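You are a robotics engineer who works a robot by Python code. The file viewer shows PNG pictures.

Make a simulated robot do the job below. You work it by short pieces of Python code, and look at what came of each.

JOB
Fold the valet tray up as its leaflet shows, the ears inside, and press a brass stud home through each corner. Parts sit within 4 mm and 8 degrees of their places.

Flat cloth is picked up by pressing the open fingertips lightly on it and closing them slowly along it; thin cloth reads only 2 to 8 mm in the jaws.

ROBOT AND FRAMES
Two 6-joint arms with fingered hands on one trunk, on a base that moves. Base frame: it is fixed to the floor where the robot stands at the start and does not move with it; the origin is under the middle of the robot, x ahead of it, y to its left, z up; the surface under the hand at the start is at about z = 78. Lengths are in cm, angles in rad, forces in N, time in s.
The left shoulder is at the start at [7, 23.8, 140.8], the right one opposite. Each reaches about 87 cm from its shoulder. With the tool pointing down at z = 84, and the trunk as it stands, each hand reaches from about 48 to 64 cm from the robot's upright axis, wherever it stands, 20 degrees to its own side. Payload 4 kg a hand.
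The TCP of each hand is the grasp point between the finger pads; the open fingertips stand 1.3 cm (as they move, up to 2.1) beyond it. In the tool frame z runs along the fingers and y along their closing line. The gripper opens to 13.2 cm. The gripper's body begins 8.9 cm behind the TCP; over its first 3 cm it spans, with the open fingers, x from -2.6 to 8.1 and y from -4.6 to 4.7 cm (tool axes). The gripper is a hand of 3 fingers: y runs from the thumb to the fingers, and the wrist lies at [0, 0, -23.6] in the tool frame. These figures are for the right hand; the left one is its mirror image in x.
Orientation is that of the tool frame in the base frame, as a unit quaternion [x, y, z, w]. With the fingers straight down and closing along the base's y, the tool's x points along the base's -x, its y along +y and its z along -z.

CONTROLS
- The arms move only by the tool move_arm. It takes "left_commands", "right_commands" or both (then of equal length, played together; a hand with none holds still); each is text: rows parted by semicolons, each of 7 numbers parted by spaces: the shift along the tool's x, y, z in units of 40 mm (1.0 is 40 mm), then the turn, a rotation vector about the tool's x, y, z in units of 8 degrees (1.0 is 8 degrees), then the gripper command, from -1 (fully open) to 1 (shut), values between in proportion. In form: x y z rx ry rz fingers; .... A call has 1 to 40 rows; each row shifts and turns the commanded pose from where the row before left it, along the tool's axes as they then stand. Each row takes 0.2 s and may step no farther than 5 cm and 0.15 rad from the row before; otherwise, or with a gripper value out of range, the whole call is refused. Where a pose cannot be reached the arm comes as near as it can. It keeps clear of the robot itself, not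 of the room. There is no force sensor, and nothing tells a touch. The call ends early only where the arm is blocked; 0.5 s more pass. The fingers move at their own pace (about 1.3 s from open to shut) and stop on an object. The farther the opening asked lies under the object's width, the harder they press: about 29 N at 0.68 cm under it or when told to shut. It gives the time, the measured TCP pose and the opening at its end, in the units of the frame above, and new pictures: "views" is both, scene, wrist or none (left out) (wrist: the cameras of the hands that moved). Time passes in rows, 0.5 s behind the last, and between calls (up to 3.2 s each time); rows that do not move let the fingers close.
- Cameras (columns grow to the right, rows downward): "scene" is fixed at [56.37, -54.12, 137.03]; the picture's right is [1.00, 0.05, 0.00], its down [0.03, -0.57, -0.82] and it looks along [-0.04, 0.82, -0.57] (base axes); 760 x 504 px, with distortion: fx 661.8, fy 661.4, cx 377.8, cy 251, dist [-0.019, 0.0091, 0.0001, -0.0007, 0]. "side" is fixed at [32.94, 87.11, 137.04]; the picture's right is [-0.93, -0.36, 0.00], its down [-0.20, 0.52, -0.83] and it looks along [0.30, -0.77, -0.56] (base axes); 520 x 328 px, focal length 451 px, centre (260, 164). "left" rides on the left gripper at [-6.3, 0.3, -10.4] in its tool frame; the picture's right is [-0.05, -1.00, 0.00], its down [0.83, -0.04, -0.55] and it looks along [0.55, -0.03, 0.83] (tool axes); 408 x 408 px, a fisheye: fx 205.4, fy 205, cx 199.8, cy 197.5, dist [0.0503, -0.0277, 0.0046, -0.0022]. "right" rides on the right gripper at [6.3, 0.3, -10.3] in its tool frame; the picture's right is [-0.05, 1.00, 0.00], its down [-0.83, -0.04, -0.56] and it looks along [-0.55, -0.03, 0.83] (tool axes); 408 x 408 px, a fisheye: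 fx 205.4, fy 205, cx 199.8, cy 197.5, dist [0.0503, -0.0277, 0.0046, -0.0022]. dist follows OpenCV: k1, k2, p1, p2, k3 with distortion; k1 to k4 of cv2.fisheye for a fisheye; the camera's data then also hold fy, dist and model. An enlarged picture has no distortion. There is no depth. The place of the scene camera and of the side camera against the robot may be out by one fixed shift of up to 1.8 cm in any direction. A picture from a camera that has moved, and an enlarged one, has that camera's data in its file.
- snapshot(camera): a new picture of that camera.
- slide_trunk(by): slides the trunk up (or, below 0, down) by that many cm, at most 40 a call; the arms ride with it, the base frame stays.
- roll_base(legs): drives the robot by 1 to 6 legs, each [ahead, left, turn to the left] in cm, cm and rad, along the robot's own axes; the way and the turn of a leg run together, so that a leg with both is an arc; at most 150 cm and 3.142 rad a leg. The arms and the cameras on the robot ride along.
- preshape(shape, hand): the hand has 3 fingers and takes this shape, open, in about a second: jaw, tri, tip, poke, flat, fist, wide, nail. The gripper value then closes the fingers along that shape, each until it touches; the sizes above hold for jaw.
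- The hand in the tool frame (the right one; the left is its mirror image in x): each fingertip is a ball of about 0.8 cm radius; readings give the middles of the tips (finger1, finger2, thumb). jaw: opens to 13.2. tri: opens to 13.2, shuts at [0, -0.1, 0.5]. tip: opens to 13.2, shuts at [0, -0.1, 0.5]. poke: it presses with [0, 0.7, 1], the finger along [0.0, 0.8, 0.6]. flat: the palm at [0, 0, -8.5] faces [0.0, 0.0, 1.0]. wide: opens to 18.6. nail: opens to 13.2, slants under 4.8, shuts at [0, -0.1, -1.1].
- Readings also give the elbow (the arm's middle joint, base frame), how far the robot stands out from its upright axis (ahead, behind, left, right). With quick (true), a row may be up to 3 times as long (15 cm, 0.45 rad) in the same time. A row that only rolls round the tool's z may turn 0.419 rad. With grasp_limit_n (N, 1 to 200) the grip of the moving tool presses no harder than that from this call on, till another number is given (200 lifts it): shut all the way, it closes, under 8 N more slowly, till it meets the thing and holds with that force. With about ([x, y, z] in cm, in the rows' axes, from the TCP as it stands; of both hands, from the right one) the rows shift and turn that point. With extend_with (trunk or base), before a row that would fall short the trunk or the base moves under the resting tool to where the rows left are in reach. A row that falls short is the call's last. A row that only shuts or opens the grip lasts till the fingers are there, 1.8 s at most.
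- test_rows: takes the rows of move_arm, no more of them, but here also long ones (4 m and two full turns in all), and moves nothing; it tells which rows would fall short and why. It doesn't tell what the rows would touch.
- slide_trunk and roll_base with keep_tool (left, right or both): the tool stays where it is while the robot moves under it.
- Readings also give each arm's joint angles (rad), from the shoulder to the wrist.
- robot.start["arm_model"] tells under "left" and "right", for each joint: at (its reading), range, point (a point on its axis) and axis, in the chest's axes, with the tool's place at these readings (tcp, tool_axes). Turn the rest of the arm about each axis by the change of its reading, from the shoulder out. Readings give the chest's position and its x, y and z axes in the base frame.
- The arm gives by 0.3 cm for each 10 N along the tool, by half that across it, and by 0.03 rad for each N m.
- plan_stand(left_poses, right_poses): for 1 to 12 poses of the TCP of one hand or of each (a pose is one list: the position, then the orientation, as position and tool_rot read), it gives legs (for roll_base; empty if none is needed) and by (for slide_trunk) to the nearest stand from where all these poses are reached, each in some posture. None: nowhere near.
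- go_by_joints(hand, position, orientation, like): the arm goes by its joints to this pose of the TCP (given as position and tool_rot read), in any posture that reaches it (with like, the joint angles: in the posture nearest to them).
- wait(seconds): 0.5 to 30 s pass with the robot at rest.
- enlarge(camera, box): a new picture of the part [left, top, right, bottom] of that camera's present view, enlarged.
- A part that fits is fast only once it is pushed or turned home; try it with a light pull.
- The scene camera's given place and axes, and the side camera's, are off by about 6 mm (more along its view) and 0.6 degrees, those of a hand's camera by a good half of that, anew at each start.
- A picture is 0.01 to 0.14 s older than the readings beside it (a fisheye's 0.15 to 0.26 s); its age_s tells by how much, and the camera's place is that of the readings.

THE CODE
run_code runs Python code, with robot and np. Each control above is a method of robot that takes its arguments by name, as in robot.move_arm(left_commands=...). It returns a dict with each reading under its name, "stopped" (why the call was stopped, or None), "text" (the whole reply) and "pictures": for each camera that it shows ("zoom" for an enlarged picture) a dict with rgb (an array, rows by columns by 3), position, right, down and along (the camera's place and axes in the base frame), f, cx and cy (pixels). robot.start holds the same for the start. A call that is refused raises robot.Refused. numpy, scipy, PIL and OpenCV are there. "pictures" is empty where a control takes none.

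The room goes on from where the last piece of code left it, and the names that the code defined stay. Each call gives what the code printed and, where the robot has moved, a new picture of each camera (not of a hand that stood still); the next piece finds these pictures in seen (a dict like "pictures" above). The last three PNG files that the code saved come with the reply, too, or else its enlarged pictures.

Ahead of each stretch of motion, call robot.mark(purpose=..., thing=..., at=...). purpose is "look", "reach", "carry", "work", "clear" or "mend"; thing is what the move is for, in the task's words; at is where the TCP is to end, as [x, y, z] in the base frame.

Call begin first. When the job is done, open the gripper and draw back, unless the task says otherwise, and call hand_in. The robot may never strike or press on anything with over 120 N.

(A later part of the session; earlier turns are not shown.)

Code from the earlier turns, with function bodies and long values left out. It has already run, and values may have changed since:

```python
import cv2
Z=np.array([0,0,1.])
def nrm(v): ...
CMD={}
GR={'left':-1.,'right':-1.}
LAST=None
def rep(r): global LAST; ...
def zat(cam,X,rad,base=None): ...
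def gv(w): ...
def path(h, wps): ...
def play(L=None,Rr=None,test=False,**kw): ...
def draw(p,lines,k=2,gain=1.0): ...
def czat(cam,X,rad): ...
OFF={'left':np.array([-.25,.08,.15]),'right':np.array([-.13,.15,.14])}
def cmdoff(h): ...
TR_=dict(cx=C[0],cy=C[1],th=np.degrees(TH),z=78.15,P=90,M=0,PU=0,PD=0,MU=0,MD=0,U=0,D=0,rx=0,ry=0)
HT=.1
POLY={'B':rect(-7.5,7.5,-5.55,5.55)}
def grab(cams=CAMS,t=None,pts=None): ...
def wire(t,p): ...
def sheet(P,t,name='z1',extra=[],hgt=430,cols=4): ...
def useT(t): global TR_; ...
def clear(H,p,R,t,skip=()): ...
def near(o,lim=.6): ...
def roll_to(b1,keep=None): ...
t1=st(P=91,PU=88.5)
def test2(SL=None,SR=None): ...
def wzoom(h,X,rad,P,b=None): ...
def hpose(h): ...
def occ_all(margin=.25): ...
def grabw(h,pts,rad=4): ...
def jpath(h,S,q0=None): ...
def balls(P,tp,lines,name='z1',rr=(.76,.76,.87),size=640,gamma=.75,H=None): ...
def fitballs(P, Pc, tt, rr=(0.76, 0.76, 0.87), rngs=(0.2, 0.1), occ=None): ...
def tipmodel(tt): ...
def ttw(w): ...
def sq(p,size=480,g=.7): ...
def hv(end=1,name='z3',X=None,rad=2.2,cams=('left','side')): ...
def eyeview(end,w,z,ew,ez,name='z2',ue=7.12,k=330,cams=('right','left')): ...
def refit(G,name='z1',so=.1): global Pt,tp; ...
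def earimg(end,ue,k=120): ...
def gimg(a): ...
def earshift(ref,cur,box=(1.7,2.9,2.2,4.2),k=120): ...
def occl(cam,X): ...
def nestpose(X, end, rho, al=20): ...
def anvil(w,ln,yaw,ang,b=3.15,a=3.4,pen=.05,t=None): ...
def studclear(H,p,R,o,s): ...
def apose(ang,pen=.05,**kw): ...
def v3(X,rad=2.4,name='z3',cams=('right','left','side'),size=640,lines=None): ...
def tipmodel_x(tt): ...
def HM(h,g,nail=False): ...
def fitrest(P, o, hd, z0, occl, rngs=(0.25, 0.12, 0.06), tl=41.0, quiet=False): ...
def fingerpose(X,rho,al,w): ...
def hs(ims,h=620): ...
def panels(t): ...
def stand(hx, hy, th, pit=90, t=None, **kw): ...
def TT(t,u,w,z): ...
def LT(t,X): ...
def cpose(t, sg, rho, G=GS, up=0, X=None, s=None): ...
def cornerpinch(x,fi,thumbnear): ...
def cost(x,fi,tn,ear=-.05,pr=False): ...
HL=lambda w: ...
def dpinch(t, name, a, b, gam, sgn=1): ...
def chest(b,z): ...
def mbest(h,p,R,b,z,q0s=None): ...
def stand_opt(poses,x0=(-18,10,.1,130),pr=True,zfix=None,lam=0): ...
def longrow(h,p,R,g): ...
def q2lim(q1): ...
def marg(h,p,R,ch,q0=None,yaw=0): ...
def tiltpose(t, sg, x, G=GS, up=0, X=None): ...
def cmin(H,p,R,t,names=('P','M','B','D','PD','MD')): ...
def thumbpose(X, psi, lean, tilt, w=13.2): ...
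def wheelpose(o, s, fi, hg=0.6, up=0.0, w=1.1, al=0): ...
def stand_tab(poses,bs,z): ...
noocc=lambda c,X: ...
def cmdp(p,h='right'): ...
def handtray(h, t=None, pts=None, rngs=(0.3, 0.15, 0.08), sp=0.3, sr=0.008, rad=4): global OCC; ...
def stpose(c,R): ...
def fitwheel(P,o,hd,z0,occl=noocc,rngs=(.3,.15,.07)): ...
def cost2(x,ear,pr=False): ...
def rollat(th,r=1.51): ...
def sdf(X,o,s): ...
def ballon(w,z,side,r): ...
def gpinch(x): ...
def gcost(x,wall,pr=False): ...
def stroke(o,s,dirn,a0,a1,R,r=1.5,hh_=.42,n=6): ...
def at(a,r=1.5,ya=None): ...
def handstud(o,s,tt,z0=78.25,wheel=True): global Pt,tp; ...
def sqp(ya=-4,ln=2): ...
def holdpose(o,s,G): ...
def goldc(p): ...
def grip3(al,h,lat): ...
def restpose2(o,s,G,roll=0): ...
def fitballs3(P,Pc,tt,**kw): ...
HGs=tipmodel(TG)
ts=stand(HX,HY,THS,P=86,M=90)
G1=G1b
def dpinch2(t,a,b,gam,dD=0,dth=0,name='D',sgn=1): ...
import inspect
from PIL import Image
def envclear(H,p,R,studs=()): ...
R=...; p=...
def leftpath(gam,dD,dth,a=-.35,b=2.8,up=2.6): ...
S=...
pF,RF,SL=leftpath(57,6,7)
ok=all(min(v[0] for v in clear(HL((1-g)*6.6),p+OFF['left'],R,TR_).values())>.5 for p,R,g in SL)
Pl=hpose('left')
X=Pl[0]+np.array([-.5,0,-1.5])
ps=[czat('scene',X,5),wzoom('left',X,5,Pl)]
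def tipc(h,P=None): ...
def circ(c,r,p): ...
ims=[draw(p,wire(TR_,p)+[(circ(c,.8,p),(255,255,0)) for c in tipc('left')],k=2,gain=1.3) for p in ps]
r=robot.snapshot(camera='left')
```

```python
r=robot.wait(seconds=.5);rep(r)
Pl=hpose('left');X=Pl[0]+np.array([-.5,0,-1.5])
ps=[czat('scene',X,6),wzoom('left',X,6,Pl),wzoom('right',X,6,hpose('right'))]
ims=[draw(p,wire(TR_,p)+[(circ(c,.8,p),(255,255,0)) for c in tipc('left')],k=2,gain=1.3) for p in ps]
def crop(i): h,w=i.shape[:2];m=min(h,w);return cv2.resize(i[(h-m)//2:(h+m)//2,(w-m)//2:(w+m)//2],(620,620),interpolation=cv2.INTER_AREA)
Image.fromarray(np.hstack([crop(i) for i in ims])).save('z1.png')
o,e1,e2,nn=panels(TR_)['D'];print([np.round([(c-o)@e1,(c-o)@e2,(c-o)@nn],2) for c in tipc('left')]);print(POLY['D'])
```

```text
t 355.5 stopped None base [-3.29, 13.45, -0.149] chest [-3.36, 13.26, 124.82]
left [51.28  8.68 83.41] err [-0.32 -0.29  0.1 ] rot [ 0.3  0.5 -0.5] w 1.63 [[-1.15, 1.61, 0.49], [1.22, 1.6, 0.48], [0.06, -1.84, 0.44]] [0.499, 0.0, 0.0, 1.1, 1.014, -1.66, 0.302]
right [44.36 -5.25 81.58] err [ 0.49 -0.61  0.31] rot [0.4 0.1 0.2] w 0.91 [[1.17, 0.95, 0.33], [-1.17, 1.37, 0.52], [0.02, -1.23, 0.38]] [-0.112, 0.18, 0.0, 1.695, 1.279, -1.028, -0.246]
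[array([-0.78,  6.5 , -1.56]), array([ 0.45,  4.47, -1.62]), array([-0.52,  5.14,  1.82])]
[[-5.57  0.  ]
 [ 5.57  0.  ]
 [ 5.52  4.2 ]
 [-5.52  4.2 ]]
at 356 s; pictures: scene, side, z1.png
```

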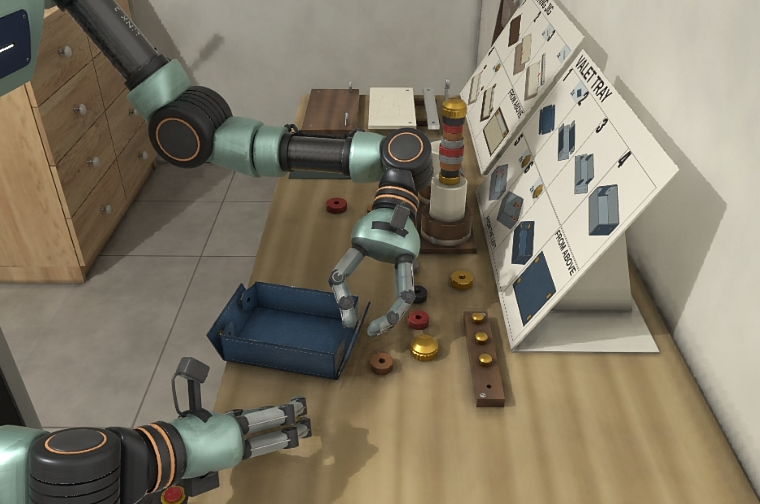

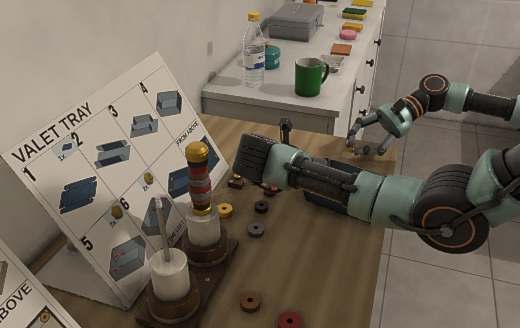

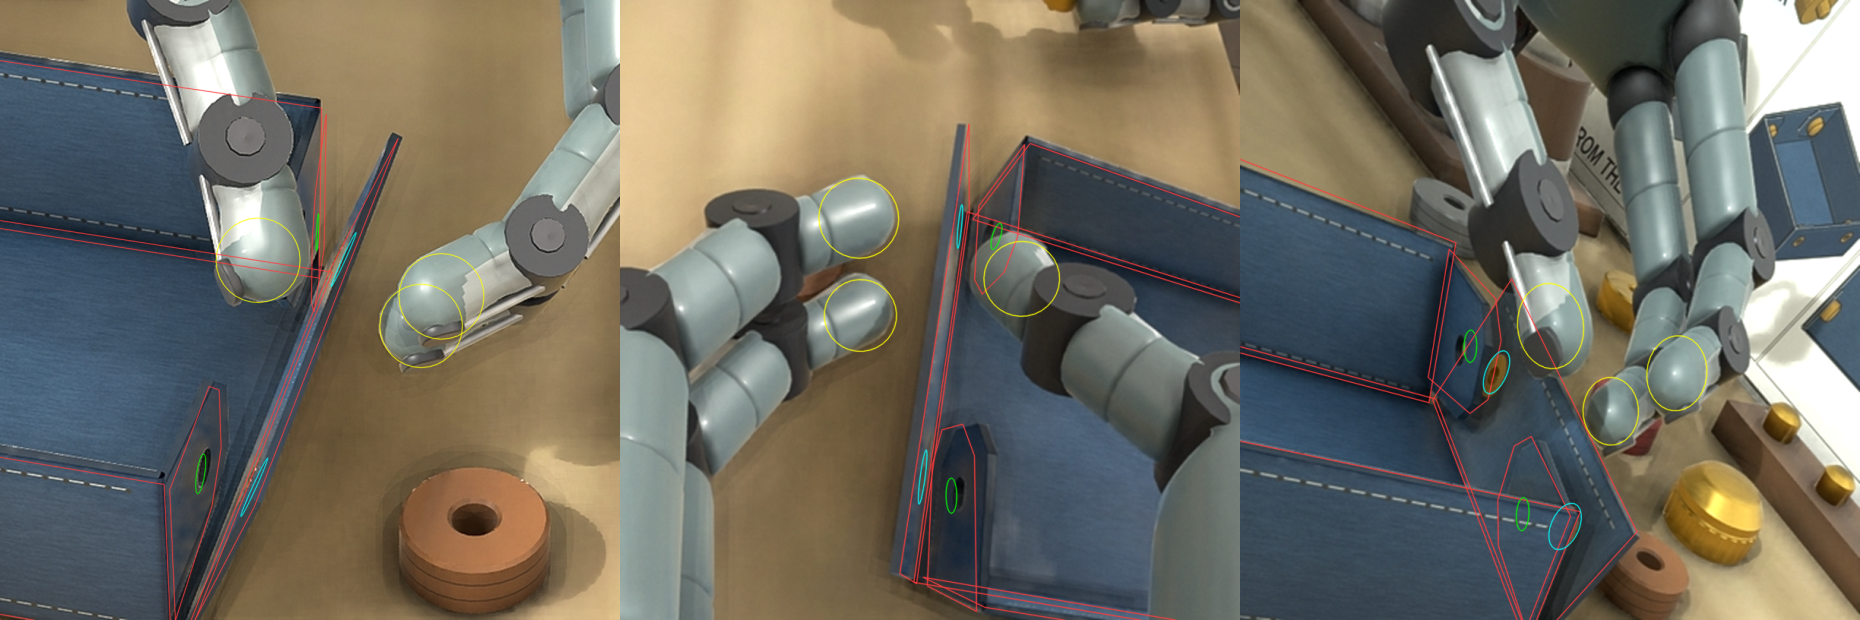

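```python
e2=panels(TR_)['D'][2]
pc=CMD['left'][0]-2.68*e2
SL=path('left',[(4,pc,RF,gv(1.7)),(1,pc,RF,gv(1.7)),(4,pc,RF,1),(1,pc,RF,1)])
print(near(clear(HL(1.7),pc+OFF['left'],RF,TR_),.7),near(envclear(HL(1.7),pc+OFF['left'],RF,[1,2,3]),1.5))
if test2(SL=SL):
    robot.mark(purpose='reach',thing='far end wall of the valet tray',at=[float(v) for v in pc+OFF['left']])
    r=play(SL,None,grasp_limit_n=22)
    print(cmdoff('left'))
```

```text
{'MD': (0.31, 'Tnail'), 'D': (0.57, 'Tball'), 'table': (0.31, 'f+1nail')} {'wash': (0.8, 'f+1nail'), 'table': (0.31, 'f+1nail')}
t 358.1 stopped None base [-3.29, 13.45, -0.149] chest [-3.35, 13.26, 124.82]
left [50.28  8.96 80.75] err [-0.36 -0.18 -0.07] rot [ 0.3  0.5 -0.5] w 0.71 [[-1.2, 0.66, 0.35], [1.2, 0.7, 0.25], [-0.04, -0.72, 0.15]] [0.466, 0.002, 0.0, 1.07, 1.011, -1.627, 0.248]
right [44.36 -5.25 81.57] err [ 0.49 -0.61  0.3 ] rot [0.4 0.1 0.2] w 0.91 [[1.17, 0.95, 0.33], [-1.17, 1.37, 0.52], [0.02, -1.23, 0.38]] [-0.112, 0.18, 0.0, 1.695, 1.279, -1.028, -0.246]
(array([-0.34, -0.21,  0.06]), array([-0.03,  0.03, -0.13]))
at 358 s; pictures: scene, left, side
```

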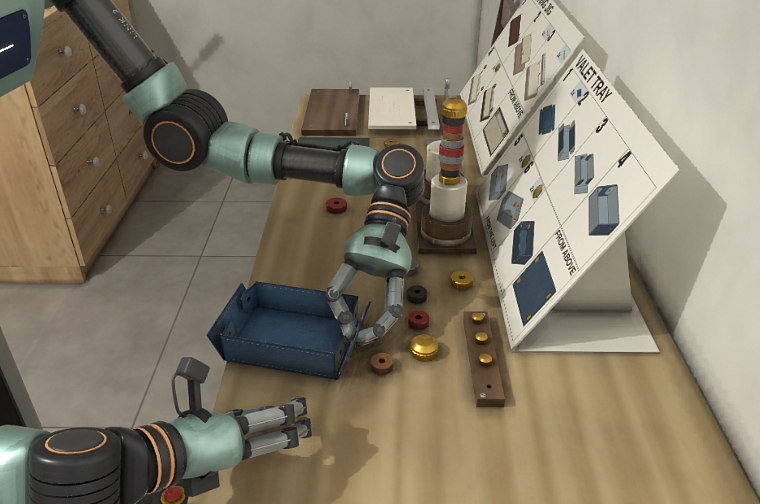

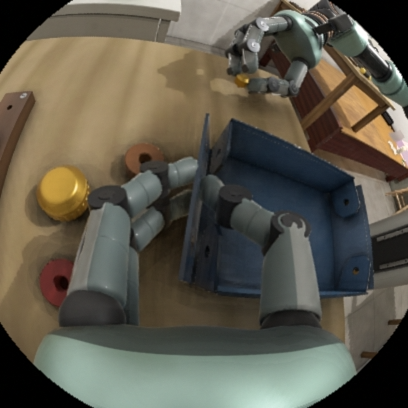

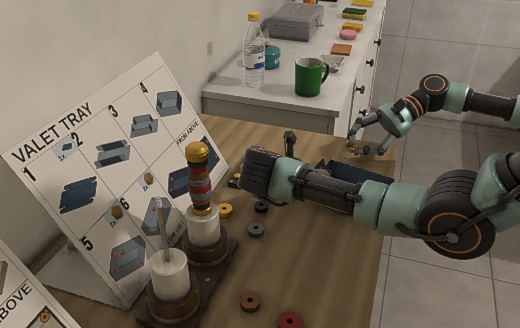

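```python
OFF['left']=np.array([-.34,-.21,.03])
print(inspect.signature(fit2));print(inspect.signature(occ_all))
OCC=occ_all()
P=grab(('scene','side'))+grabw('left',[TT(TR_,a,b,2) for a in(6,0,-6) for b in(4,-4)])+grabw('right',[TT(TR_,a,0,2) for a in(5,-5)],6)
Pl=hpose('left');X=Pl[0]
ps=[czat('scene',X,6),wzoom('left',X,6,Pl),wzoom('right',X,6,hpose('right'))]
ims=[draw(p,wire(TR_,p)+[(circ(c,.8,p),(255,255,0)) for c in tipc('left')],k=2,gain=1.3) for p in ps]
Image.fromarray(np.hstack([crop(i) for i in ims])).save('z1.png')
o,e1,e2,nn=panels(TR_)['D'];print([np.round([(c-o)@e1,(c-o)@e2,(c-o)@nn],2) for c in tipc('left')])
```

```text
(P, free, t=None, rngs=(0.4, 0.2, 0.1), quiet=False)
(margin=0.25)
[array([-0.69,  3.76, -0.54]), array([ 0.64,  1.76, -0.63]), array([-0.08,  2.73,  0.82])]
at 358 s; pictures: z1.png
```

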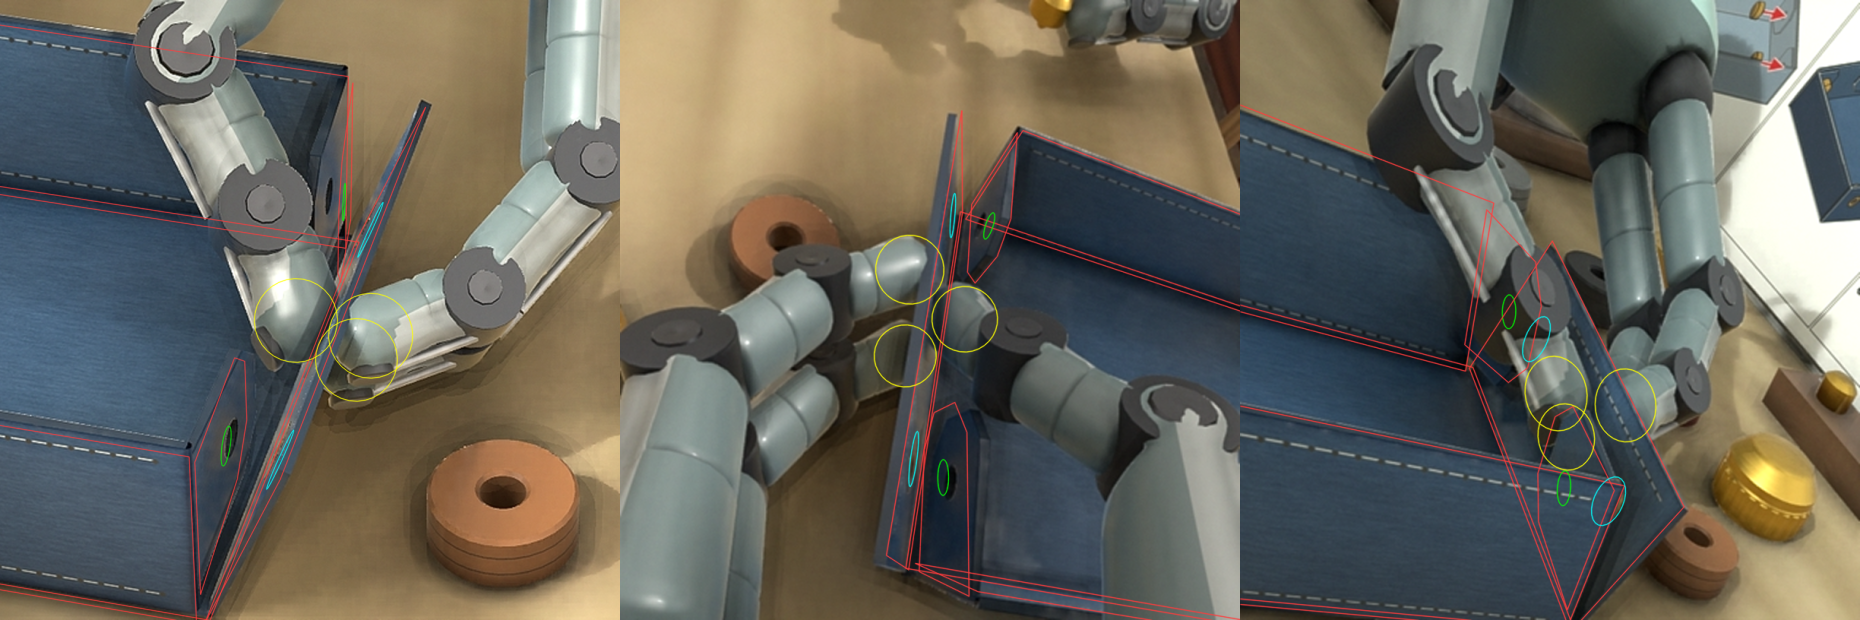

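```python
t1=fit2(P,['cx','cy','th','P','M','U','D']);useT(t1)
def Dframe(t,n='D'):
    o,e1,e2,nn=panels(t)[n];return o,np.stack([e1,e2,np.cross(e1,e2)],1)
def setgrasp(t,n='D'):
    global GL;o,A=Dframe(t,n);p,R=hpose('left');GL=(A.T@(p-o),A.T@R)
def lpose(t,n='D'):
    o,A=Dframe(t,n);return o+A@GL[0],A@GL[1]
setgrasp(TR_)
TF=dict(TR_)
h0=TT(TF,7.5,0,0);print(h0)
def raised(f,HX=47.5,HY=11,THS=90,t=None,lift=True):
    t=t or TF;h0=TT(t,7.5,0,0);pit=90*f;xD0=TT(t,-7.5,0,0)[0];th=t['th']+(THS-t['th'])*f
    xD=xD0+(HX-xD0)*f;hx=xD-15*np.cos(np.radians(pit))*np.sin(np.radians(th))
    ts=stand(hx,h0[1]+(HY-h0[1])*f,th,pit,t=t)
    if lift:
        ts.update(U=t['U'],PU=t['PU'],MU=t['MU']);ts['z']+=4.2*max(0,np.sin(np.radians(pit-t['U'])))
    return ts
S=[]
for f in np.linspace(0,1,10):
    ts=raised(f);p,R=lpose(ts);S.append((cmdp(p,'left'),R,1))
    print(round(f,2),p.round(1),TT(ts,7.5,0,0).round(1),near(envclear(HL(.3),p,R,[1,2,3]),3))
ts=raised(1,lift=False);p,R=lpose(ts);S.append((cmdp(p,'left'),R,1))
for m,q in jpath('left',S): print(m,q)
```

```text
{'cx': 41.95, 'cy': 10.32, 'th': 80.1, 'P': 84.1, 'M': 89.99, 'U': 66.32, 'D': 73.87} {'P': 268, 'PU': 213, 'M': 542, 'MU': 114, 'U': 282, 'MD': 21, 'PD': 14, 'D': 56} med res mm 0.16 {'left': [0.05, 0.03, -0.1], 'right': [-0.18, -0.05, 0.14], 'scene': [0.0, 0.11, 0.05], 'side': [0.0, 0.0, 0.0]}
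Traceback (most recent call last):
  File "code325", line 1, in <module>
    t1=fit2(P,['cx','cy','th','P','M','U','D']);useT(t1)
                                                ~~~~^^^^
  File "code45", line 136, in useT
    global TR_;TR_=dict(t);settray([t['cx'],t['cy'],t['z']+HT],np.radians(t['th']))
                   ~~~~^^^
ValueError: dictionary update sequence element #0 has length 14; 2 is required
at 358 s; pictures: none, as the robot has not moved
```

```python
print(type(t1),len(t1));useT(t1[0])
def Dframe(t,n='D'):
    o,e1,e2,nn=panels(t)[n];return o,np.stack([e1,e2,np.cross(e1,e2)],1)
def setgrasp(t,n='D'):
    global GL;o,A=Dframe(t,n);p,R=hpose('left');GL=(A.T@(p-o),A.T@R)
def lpose(t,n='D'):
    o,A=Dframe(t,n);return o+A@GL[0],A@GL[1]
setgrasp(TR_)
TF=dict(TR_)
h0=TT(TF,7.5,0,0);print(h0)
def raised(f,HX=47.5,HY=11,THS=90,t=None,lift=True):
    t=t or TF;h0=TT(t,7.5,0,0);pit=90*f;xD0=TT(t,-7.5,0,0)[0];th=t['th']+(THS-t['th'])*f
    xD=xD0+(HX-xD0)*f;hx=xD-15*np.cos(np.radians(pit))*np.sin(np.radians(th))
    ts=stand(hx,h0[1]+(HY-h0[1])*f,th,pit,t=t)
    if lift:
        ts.update(U=t['U'],PU=t['PU'],MU=t['MU']);ts['z']+=4.2*max(0,np.sin(np.radians(pit-t['U'])))
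    return ts
S=[]
for f in np.linspace(0,1,10):
    ts=raised(f);p,R=lpose(ts);S.append((cmdp(p,'left'),R,1))
    print(round(f,2),p.round(1),TT(ts,7.5,0,0).round(1),near(envclear(HL(.3),p,R,[1,2,3]),3))
ts=raised(1,lift=False);p,R=lpose(ts);S.append((cmdp(p,'left'),R,1))
for m,q in jpath('left',S): print(m,q)
sheet(P,TR_,cols=4)
```

```text
<class 'tuple'> 2
[34.56623935 11.60981538 78.15      ]
0.0 [50.3  8.9 80.8] [34.6 11.6 78.2] {'cap': (2.86, 'f+1mid'), 'wash': (1.36, 'f-1nail'), 'table': (0.45, 'f+1nail')}
0.11 [49.6  9.3 83.6] [34.5 11.5 78.2] {}
0.22 [48.9  9.7 86.1] [35.  11.5 78.2] {}
0.33 [48.2 10.  88.5] [35.8 11.4 78.2] {}
0.44 [47.5 10.4 90.5] [37.1 11.3 78.2] {}
0.56 [46.9 10.7 92.1] [38.7 11.3 78.2] {}
0.67 [46.3 10.9 93.3] [40.6 11.2 78.2] {}
0.78 [45.7 11.1 94.3] [42.8 11.1 78.4] {}
0.89 [45.2 11.1 95.3] [45.1 11.1 79.1] {}
1.0 [44.8 11.1 95.8] [47.5 11.  79.8] {}
0.21 [ 0.47  0.    0.    1.05  1.02 -1.61  0.24]
0.19 [ 0.34  0.01  0.    1.33  1.03 -1.58  0.22]
0.19 [ 0.24  0.02  0.    1.54  1.03 -1.53  0.18]
0.2 [ 0.15  0.02  0.    1.71  1.03 -1.46  0.11]
0.2 [ 0.06  0.03  0.    1.84  1.04 -1.38  0.01]
0.2 [-0.02  0.03  0.    1.94  1.05 -1.28 -0.12]
0.2 [-0.09  0.02  0.    2.    1.08 -1.17 -0.28]
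0.19 [-0.16  0.01  0.    2.04  1.13 -1.07 -0.48]
0.17 [-0.22 -0.01  0.    2.06  1.2  -0.98 -0.7 ]
0.14 [-0.26 -0.03  0.    2.04  1.32 -0.91 -0.98]
0.15 [-0.27 -0.03  0.    1.99  1.36 -0.9  -1.04]
at 358 s; pictures: z1.png
```

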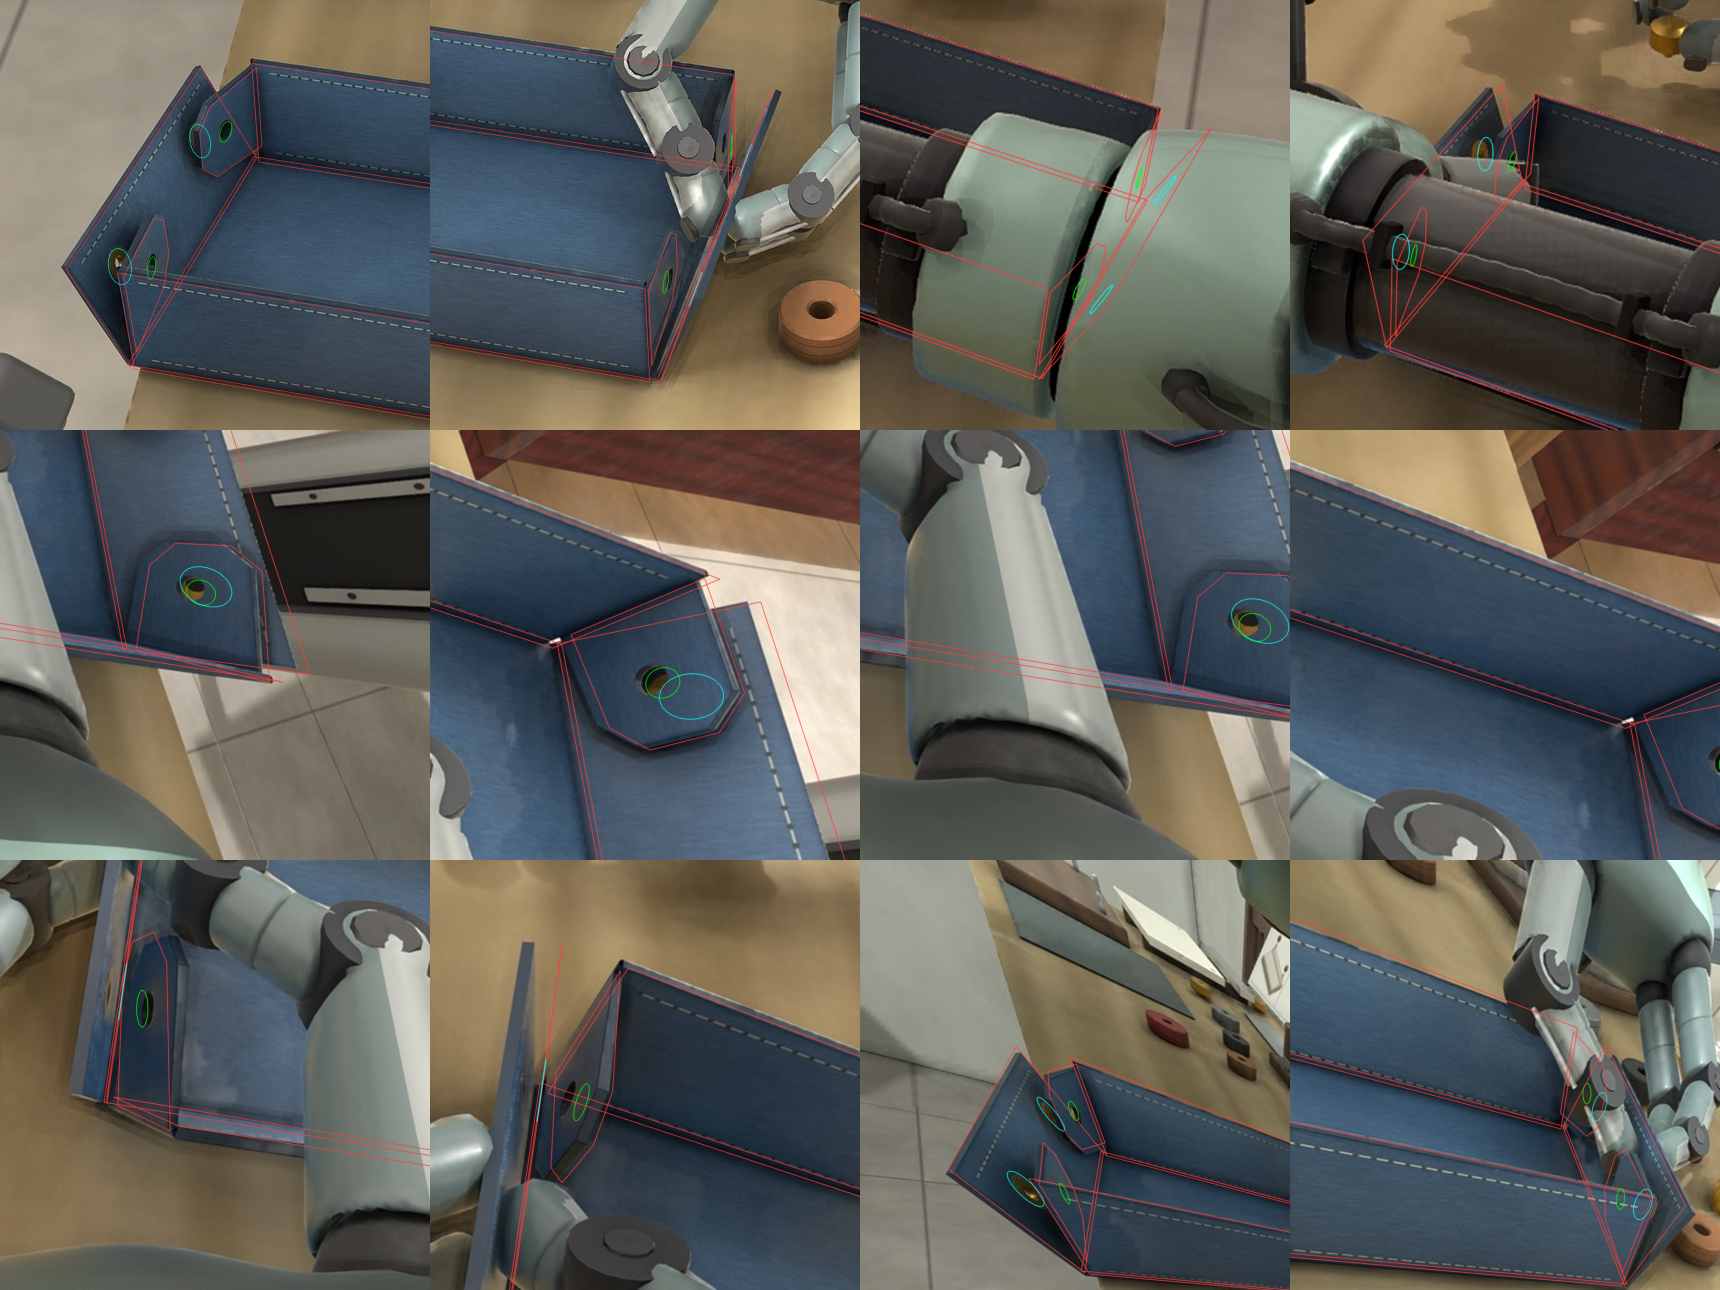

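```python
useT(dict(TR_,D=68.));TF=dict(TR_);setgrasp(TF)
SL=[]
n=16
for i in range(1,n+1):
    s=i/n;f=.55*s+.45*(3*s*s-2*s**3)
    ts=raised(f);ts['cx']+=1.3*np.sin(np.pi*f)
    p,R=lpose(ts);SL.append((cmdp(p,'left'),R,1))
ts=raised(1,lift=False);ts['z']+=.15;p1,R1=lpose(ts);p0=SL[-1][0]
for s in(.3,.6,.85,1,1): SL.append((p0+(cmdp(p1,'left')-p0)*s,R1,1))
w=min(min(v[0] for k,v in envclear(HL(.3),p+OFF['left'],R,[1,2,3]).items()) for p,R,g in SL);print(w)
if w>.4 and test2(SL=SL):
    robot.mark(purpose='work',thing='valet tray, stood on its end wall',at=[float(v) for v in p1])
    r=play(SL,None);print(cmdoff('left'));TS=dict(ts)
```

```text
1.49
t 362.6 stopped None base [-3.29, 13.45, -0.149] chest [-3.37, 13.17, 124.8]
left [45.07 11.07 94.41] err [-0.07 -0.2   0.18] rot [ 0.1  0.5 -0.3] w 0.62 [[-1.2, 0.66, 0.35], [1.24, 0.73, 0.42], [-0.04, -0.72, 0.15]] [-0.269, -0.028, 0.0, 2.009, 1.346, -0.908, -1.023]
right [44.36 -5.25 81.58] err [ 0.49 -0.61  0.31] rot [0.4 0.1 0.2] w 0.91 [[1.17, 0.95, 0.33], [-1.17, 1.37, 0.52], [0.02, -1.23, 0.38]] [-0.108, 0.178, 0.0, 1.691, 1.279, -1.028, -0.246]
(array([-0.23, -0.24,  0.13]), array([0.16, 0.03, 0.04]))
at 363 s; pictures: scene, left, side
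```

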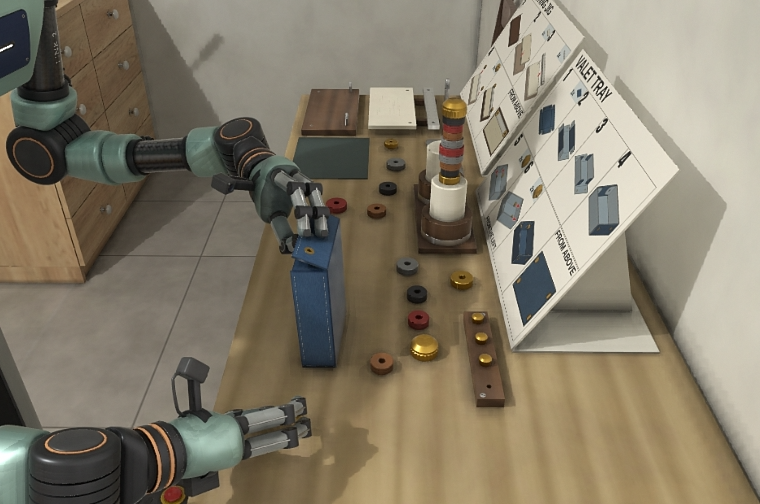

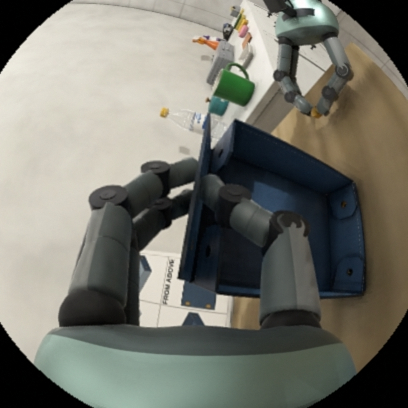

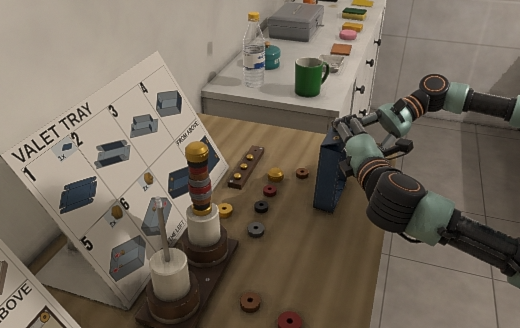

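```python
OFF['left']=np.array([-.2,-.23,.13])
OCC=occ_all()
def grabS(t):
    return grab(('scene','side'),t,[TT(t,5,0,2),TT(t,-5,0,2)])+grabw('left',[TT(t,a,b,2) for a in(7,) for b in(4,-4)],3.5)+grabw('right',[TT(t,a,0,2) for a in(5,-5)],6)
P=grabS(TS)
t1=fit2(P,['cx','cy','z','th','pit','P','M','U','D'],TS)[0];print(t1)
sheet(P,t1,cols=4)
```

```text
{'cx': 47.85, 'cy': 10.9, 'z': 86.06, 'th': 88.02, 'pit': 91.76, 'P': 87.58, 'M': 85.36, 'U': 90.61, 'D': 69.25} {'M': 349, 'MD': 16, 'U': 63, 'D': 65, 'P': 133, 'PU': 96, 'PD': 6, 'MU': 28} med res mm 0.11 {'left': [-0.04, -0.15, 0.03], 'right': [0.09, -0.4, 0.46], 'scene': [-0.1, 0.04, 0.09], 'side': [-0.08, -0.09, 0.01]}
{'cx': np.float64(47.84869957552946), 'cy': np.float64(10.903613004561432), 'th': np.float64(88.02009250723881), 'z': np.float64(86.06095333009405), 'P': np.float64(87.57564007763676), 'M': np.float64(85.36459664444004), 'PU': 89.5, 'PD': np.float64(79.69889099077174), 'MU': 89.5, 'MD': np.float64(91.47437054304882), 'U': np.float64(90.61295897152806), 'D': np.float64(69.25358544180499), 'rx': 0, 'ry': 0, 'pit': np.float64(91.7561534156462)}
at 363 s; pictures: z1.png
```

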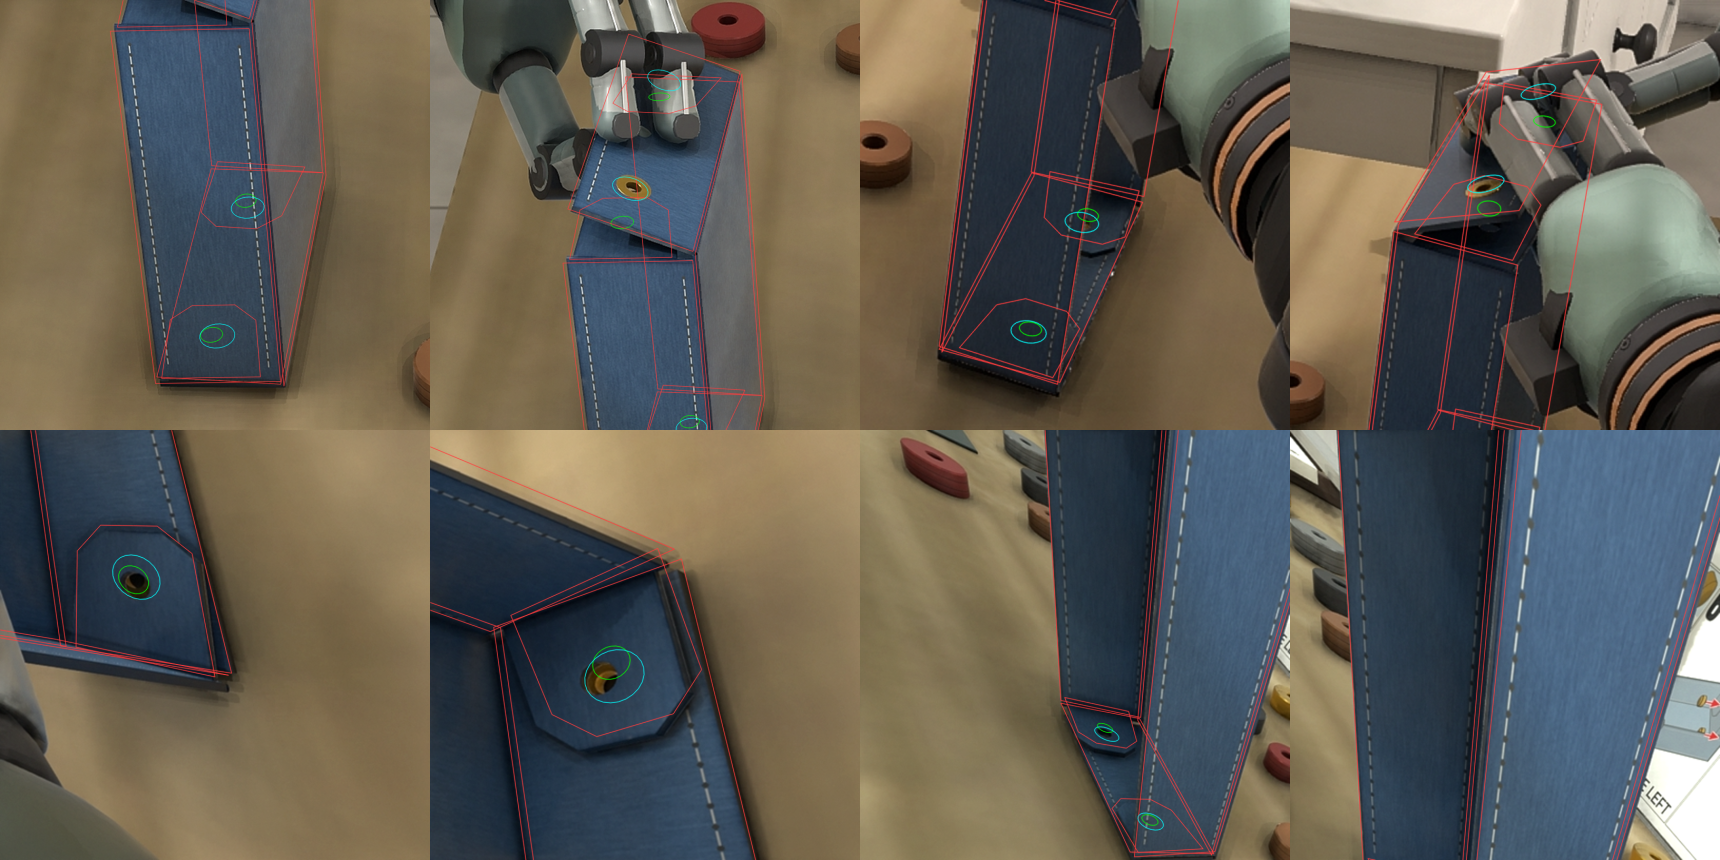

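```python
t0=dict(t1,P=84,M=90,cy=t1['cy']+.1)
t2=fit2(P,['cx','cy','z','th','pit','rx','U','D'],t0,rngs=(.5,.3,.15))[0]
t2=fit2(P,['cx','cy','z','th','pit','rx','U','D','P','M','PU','MU'],t2,rngs=(.2,.1))[0]
sheet(P,t2,cols=4)
def corners(t):
    o,e1,e2,nn=panels(t)['U'];print('U corners (outer face)',[(o+a*e1+b*e2-HT*nn).round(2) for a in(5.5,-5.5) for b in(0,4.2)])
corners(t2)
```

```text
{'cx': 47.88, 'cy': 10.99, 'z': 85.99, 'th': 88.57, 'pit': 91.82, 'rx': -0.21, 'U': 88.73, 'D': 65.57} {'M': 395, 'MD': 16, 'U': 137, 'D': 66, 'P': 310, 'PU': 109, 'PD': 13, 'MU': 86} med res mm 0.15 {'left': [0.04, -0.02, -0.1], 'right': [0.06, -0.2, 0.08], 'scene': [-0.0, -0.04, 0.08], 'side': [0.01, -0.07, 0.07]}
{'cx': 47.91, 'cy': 11.11, 'z': 85.95, 'th': 88.38, 'pit': 91.84, 'rx': -0.53, 'U': 88.39, 'D': 67.14, 'P': 89.62, 'M': 87.93, 'PU': 79.93, 'MU': 91.29} {'M': 390, 'MD': 17, 'U': 137, 'D': 68, 'P': 307, 'PU': 52, 'PD': 12, 'MU': 81} med res mm 0.1 {'left': [0.12, -0.03, 0.03], 'right': [-0.17, -0.31, 0.61], 'scene': [0.01, -0.05, 0.11], 'side': [0.05, -0.11, 0.06]}
U corners (outer face) [array([48.31, 16.53, 78.31]), array([44.12, 16.65, 78.05]), array([48.  ,  5.53, 78.41]), array([43.81,  5.65, 78.15])]
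at 363 s; pictures: z1.png
```

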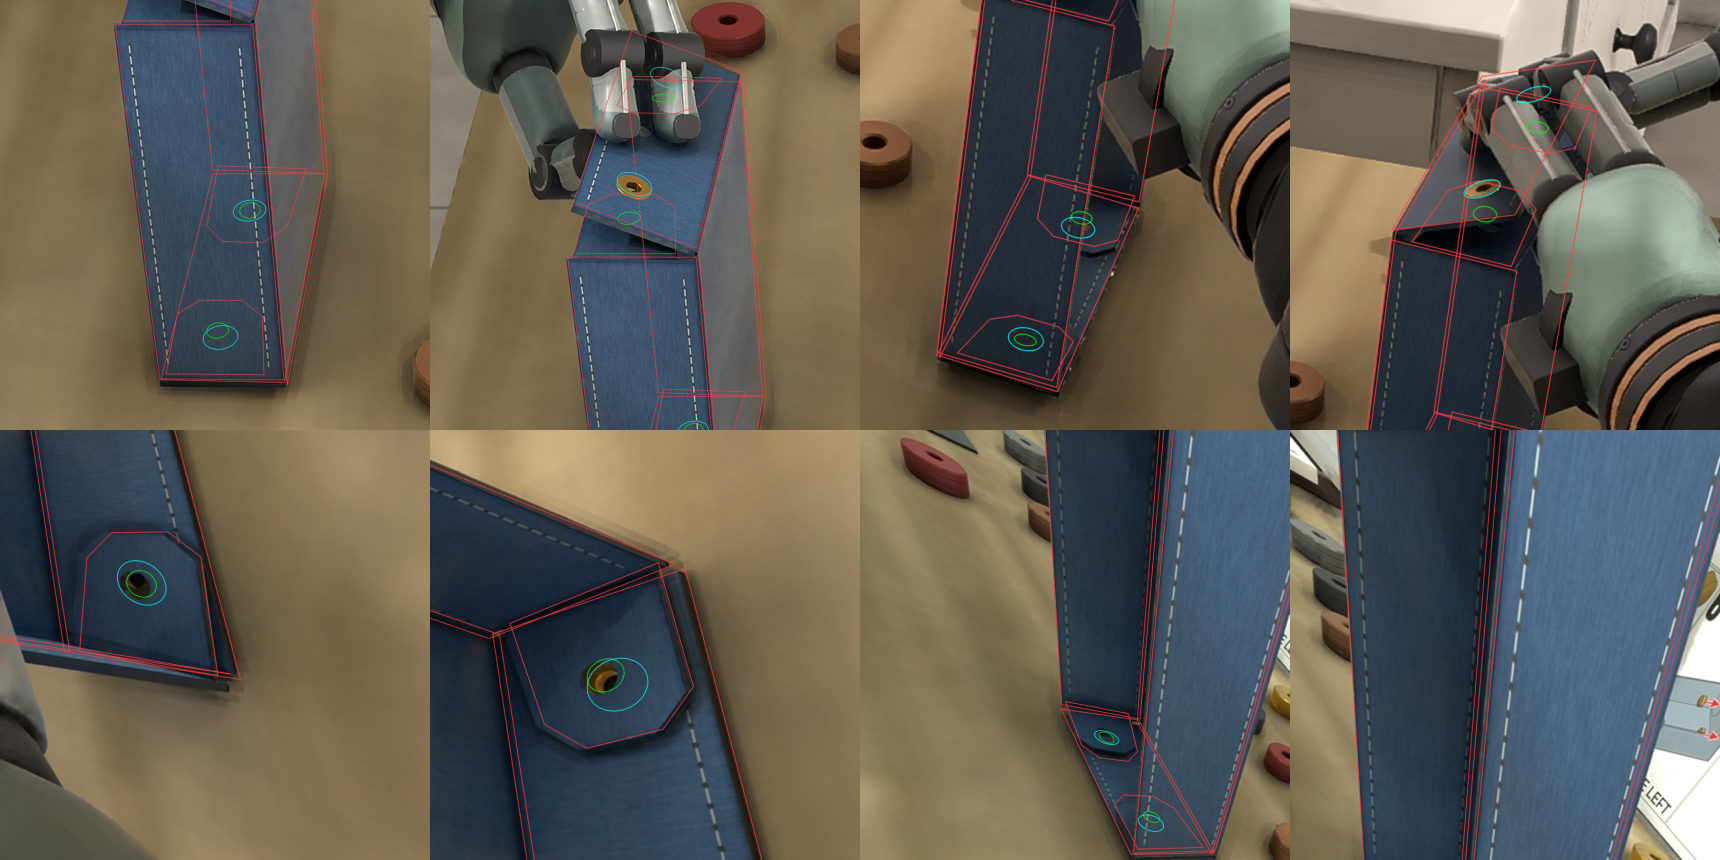

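```python
t2=dict(t2,P=84.,M=89.,PU=88.,MU=88.,D=67.5);TS=dict(t2);setgrasp(TS)
h=TT(TS,7.5,0,0);print(h)
TG_=stand(h[0],h[1],TS['th'],89.8,t=TS);pl,Rl=lpose(TG_);print(pl,hpose('left')[0])
print(G1)
for x in[(44,0,0),(44,2,0),(42,2,2),(46,2,0)]:
    p,R=tiltpose(TG_,1,x,G=G1,up=0);print(x,p.round(2),'heading',np.degrees(np.arctan2(R[1,2],R[0,2])).round(1),'pitch',np.degrees(np.arcsin(-R[2,2])).round(1),near(clear(HGs,p,R,TG_),.7))
pr,Rr=tiltpose(TG_,1,(44,1,0),G=G1,up=0)
ql=LAST['left_joint angles'];qr=LAST['right_joint angles']
poses=[('left',pl,Rl,ql),('right',pr,Rr,qr),('right',*hpose('right'),qr)]
stand_tab(poses,[(-3.29,13.45,-.149),(-12,15,-.1),(-20,17,-.05),(-26,17,-.03),(-24,17,-.03),(-26,15,0),(-26,19,-.05)],124.8)
stand_opt(poses,(-26,17,-.03,124.8),zfix=124.8)
```

```text
[48.14590417 11.03262847 78.45667292]
[45.51209465 10.87990868 94.15980781] [44.94474013 11.04280679 94.3634849 ]
(array([-1.16949555, -0.23654232,  1.05226559]), array([-0.79350472, -0.4800397 ,  0.37404833]), None)
(44, 0, 0) [45.16 14.42 79.97] heading 42.4 pitch 22.0 {'B': (0.21, 'f-1mid'), 'P': (0.55, 'Tnail'), 'PU': (-0.16, 'Tball'), 'U': (0.05, 'Tnail'), 'table': (0.25, 'Tnail')}
(44, 2, 0) [45.16 14.36 79.97] heading 42.9 pitch 20.6 {'B': (0.21, 'f-1mid'), 'P': (0.57, 'Tnail'), 'PU': (-0.14, 'Tdist'), 'U': (0.09, 'Tnail'), 'table': (0.28, 'Tmid')}
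(42, 2, 2) [45.1  14.39 79.95] heading 40.4 pitch 19.1 {'B': (0.4, 'f-1mid'), 'P': (0.53, 'Tnail'), 'PU': (-0.2, 'Tdist'), 'U': (0.03, 'Tnail'), 'table': (0.1, 'Tprox')}
(46, 2, 0) [45.16 14.34 79.97] heading 44.9 pitch 20.5 {'B': (0.12, 'f-1mid'), 'P': (0.62, 'Tnail'), 'PU': (-0.14, 'Tdist'), 'M': (0.68, 'f-1prox'), 'U': (0.09, 'Tnail'), 'table': (0.28, 'Tmid')}
(-3.29, 13.45, -0.149) [0.14, -0.37, 0.36]
(-12, 15, -0.1) [0.08, -0.15, 0.38]
(-20, 17, -0.05) [0.02, -0.01, 0.42]
(-26, 17, -0.03) [0.1, 0.08, 0.4]
(-24, 17, -0.03) [0.06, 0.04, 0.45]
(-26, 15, 0) [0.11, 0.06, 0.45]
(-26, 19, -0.05) [0.08, 0.1, 0.28]
stand [-2.949e+01  1.482e+01  1.000e-02  1.248e+02] margin 0.12
    left 0.12 [ 0.88 -0.13  0.    0.42  1.6  -0.91 -1.53]
    right 0.12 [ 0.73 -0.13  0.    0.45  1.38 -0.56 -0.67]
    right 0.12 [ 0.77  0.21  0.    0.42  1.49 -0.95 -0.69]
at 363 s; pictures: none, as the robot has not moved
```

```python
Bq=(-27,16.5,-.025)
A0=np.array(LAST['robot x, y, heading'])
stand_tab([('left',*hpose('left'),ql),('right',*hpose('right'),qr)],[tuple((A0+(np.array(Bq)-A0)*s).round(2)) for s in np.linspace(0,1,8)],124.8)
stand_tab(poses,[Bq],124.8)
```

```text
(np.float64(-3.29), np.float64(13.45), np.float64(-0.15)) [0.14, 0.35]
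(np.float64(-6.68), np.float64(13.89), np.float64(-0.13)) [0.12, 0.36]
(np.float64(-10.06), np.float64(14.32), np.float64(-0.11)) [0.1, 0.37]
(np.float64(-13.45), np.float64(14.76), np.float64(-0.1)) [0.09, 0.36]
(np.float64(-16.84), np.float64(15.19), np.float64(-0.08)) [0.08, 0.37]
(np.float64(-20.23), np.float64(15.63), np.float64(-0.06)) [0.06, 0.38]
(np.float64(-23.61), np.float64(16.06), np.float64(-0.04)) [0.08, 0.42]
(np.float64(-27.0), np.float64(16.5), np.float64(-0.02)) [0.11, 0.33]
(-27, 16.5, -0.025) [0.11, 0.09, 0.31]
at 363 s; pictures: none, as the robot has not moved
```

```python
robot.mark(purpose='carry',thing='brass stud',at=[float(v) for v in pr])
r=roll_to(Bq,keep='both')
```

```text
t 367.9 stopped None base [-26.85, 16.28, -0.022] chest [-26.9, 16.26, 124.83]
left [44.9  11.09 94.32] err [-0.24 -0.18  0.09] rot [ 0.3  0.5 -0. ] w 0.61 [[-1.2, 0.66, 0.35], [1.24, 0.73, 0.42], [-0.04, -0.72, 0.15]] [0.63, -0.134, 0.0, 0.866, 1.452, -0.904, -1.328]
right [44.41 -5.19 81.27] err [ 0.54 -0.55  0.  ] rot [0.4 0.2 0.5] w 0.91 [[1.17, 0.95, 0.33], [-1.17, 1.37, 0.52], [0.02, -1.23, 0.38]] [0.688, 0.209, 0.0, 0.576, 1.456, -0.995, -0.614]
left [-0.2  -0.23  0.13] (array([-0.3, -0.1,  0.1]), array([ 0.06, -0.08, -0.02]))
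right [ 0.47 -0.55  0.19] (array([ 0.43, -0.42,  0.19]), array([ 0.11, -0.13, -0.19]))
at 368 s; pictures: scene, side
```

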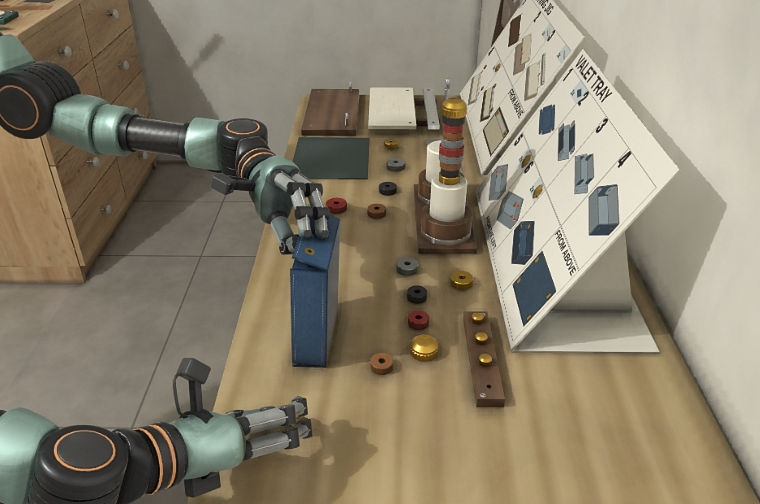

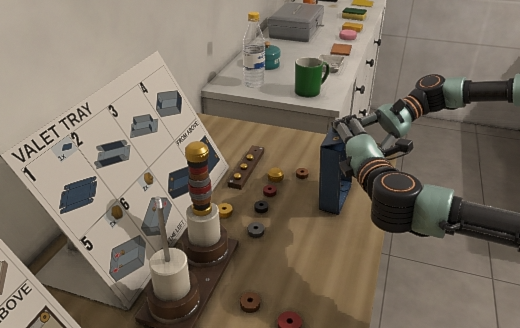

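```python
OCC=occ_all()
t0=dict(TS,pit=87.8,cx=TS['cx']-.55,U=86)
P=grabS(t0)
t2=fit2(P,['cx','cy','z','th','pit','rx','U','D'],t0,rngs=(.5,.3,.15,.1))[0]
sheet(P,t2,cols=4);corners(t2)
```

```text
{'cx': 47.26, 'cy': 11.05, 'z': 85.89, 'th': 88.79, 'pit': 86.91, 'rx': -0.25, 'U': 85.6, 'D': 70.34} {'M': 331, 'MD': 15, 'U': 169, 'D': 81, 'P': 219, 'PU': 114, 'PD': 16, 'MU': 88} med res mm 0.16 {'left': [-0.01, -0.03, -0.06], 'right': [0.13, -0.09, 0.11], 'scene': [-0.01, -0.03, 0.12], 'side': [0.02, -0.1, 0.08]}
U corners (outer face) [array([46.98, 16.52, 78.27]), array([42.78, 16.61, 78.18]), array([46.75,  5.52, 78.32]), array([42.55,  5.61, 78.23])]
at 368 s; pictures: z1.png
```

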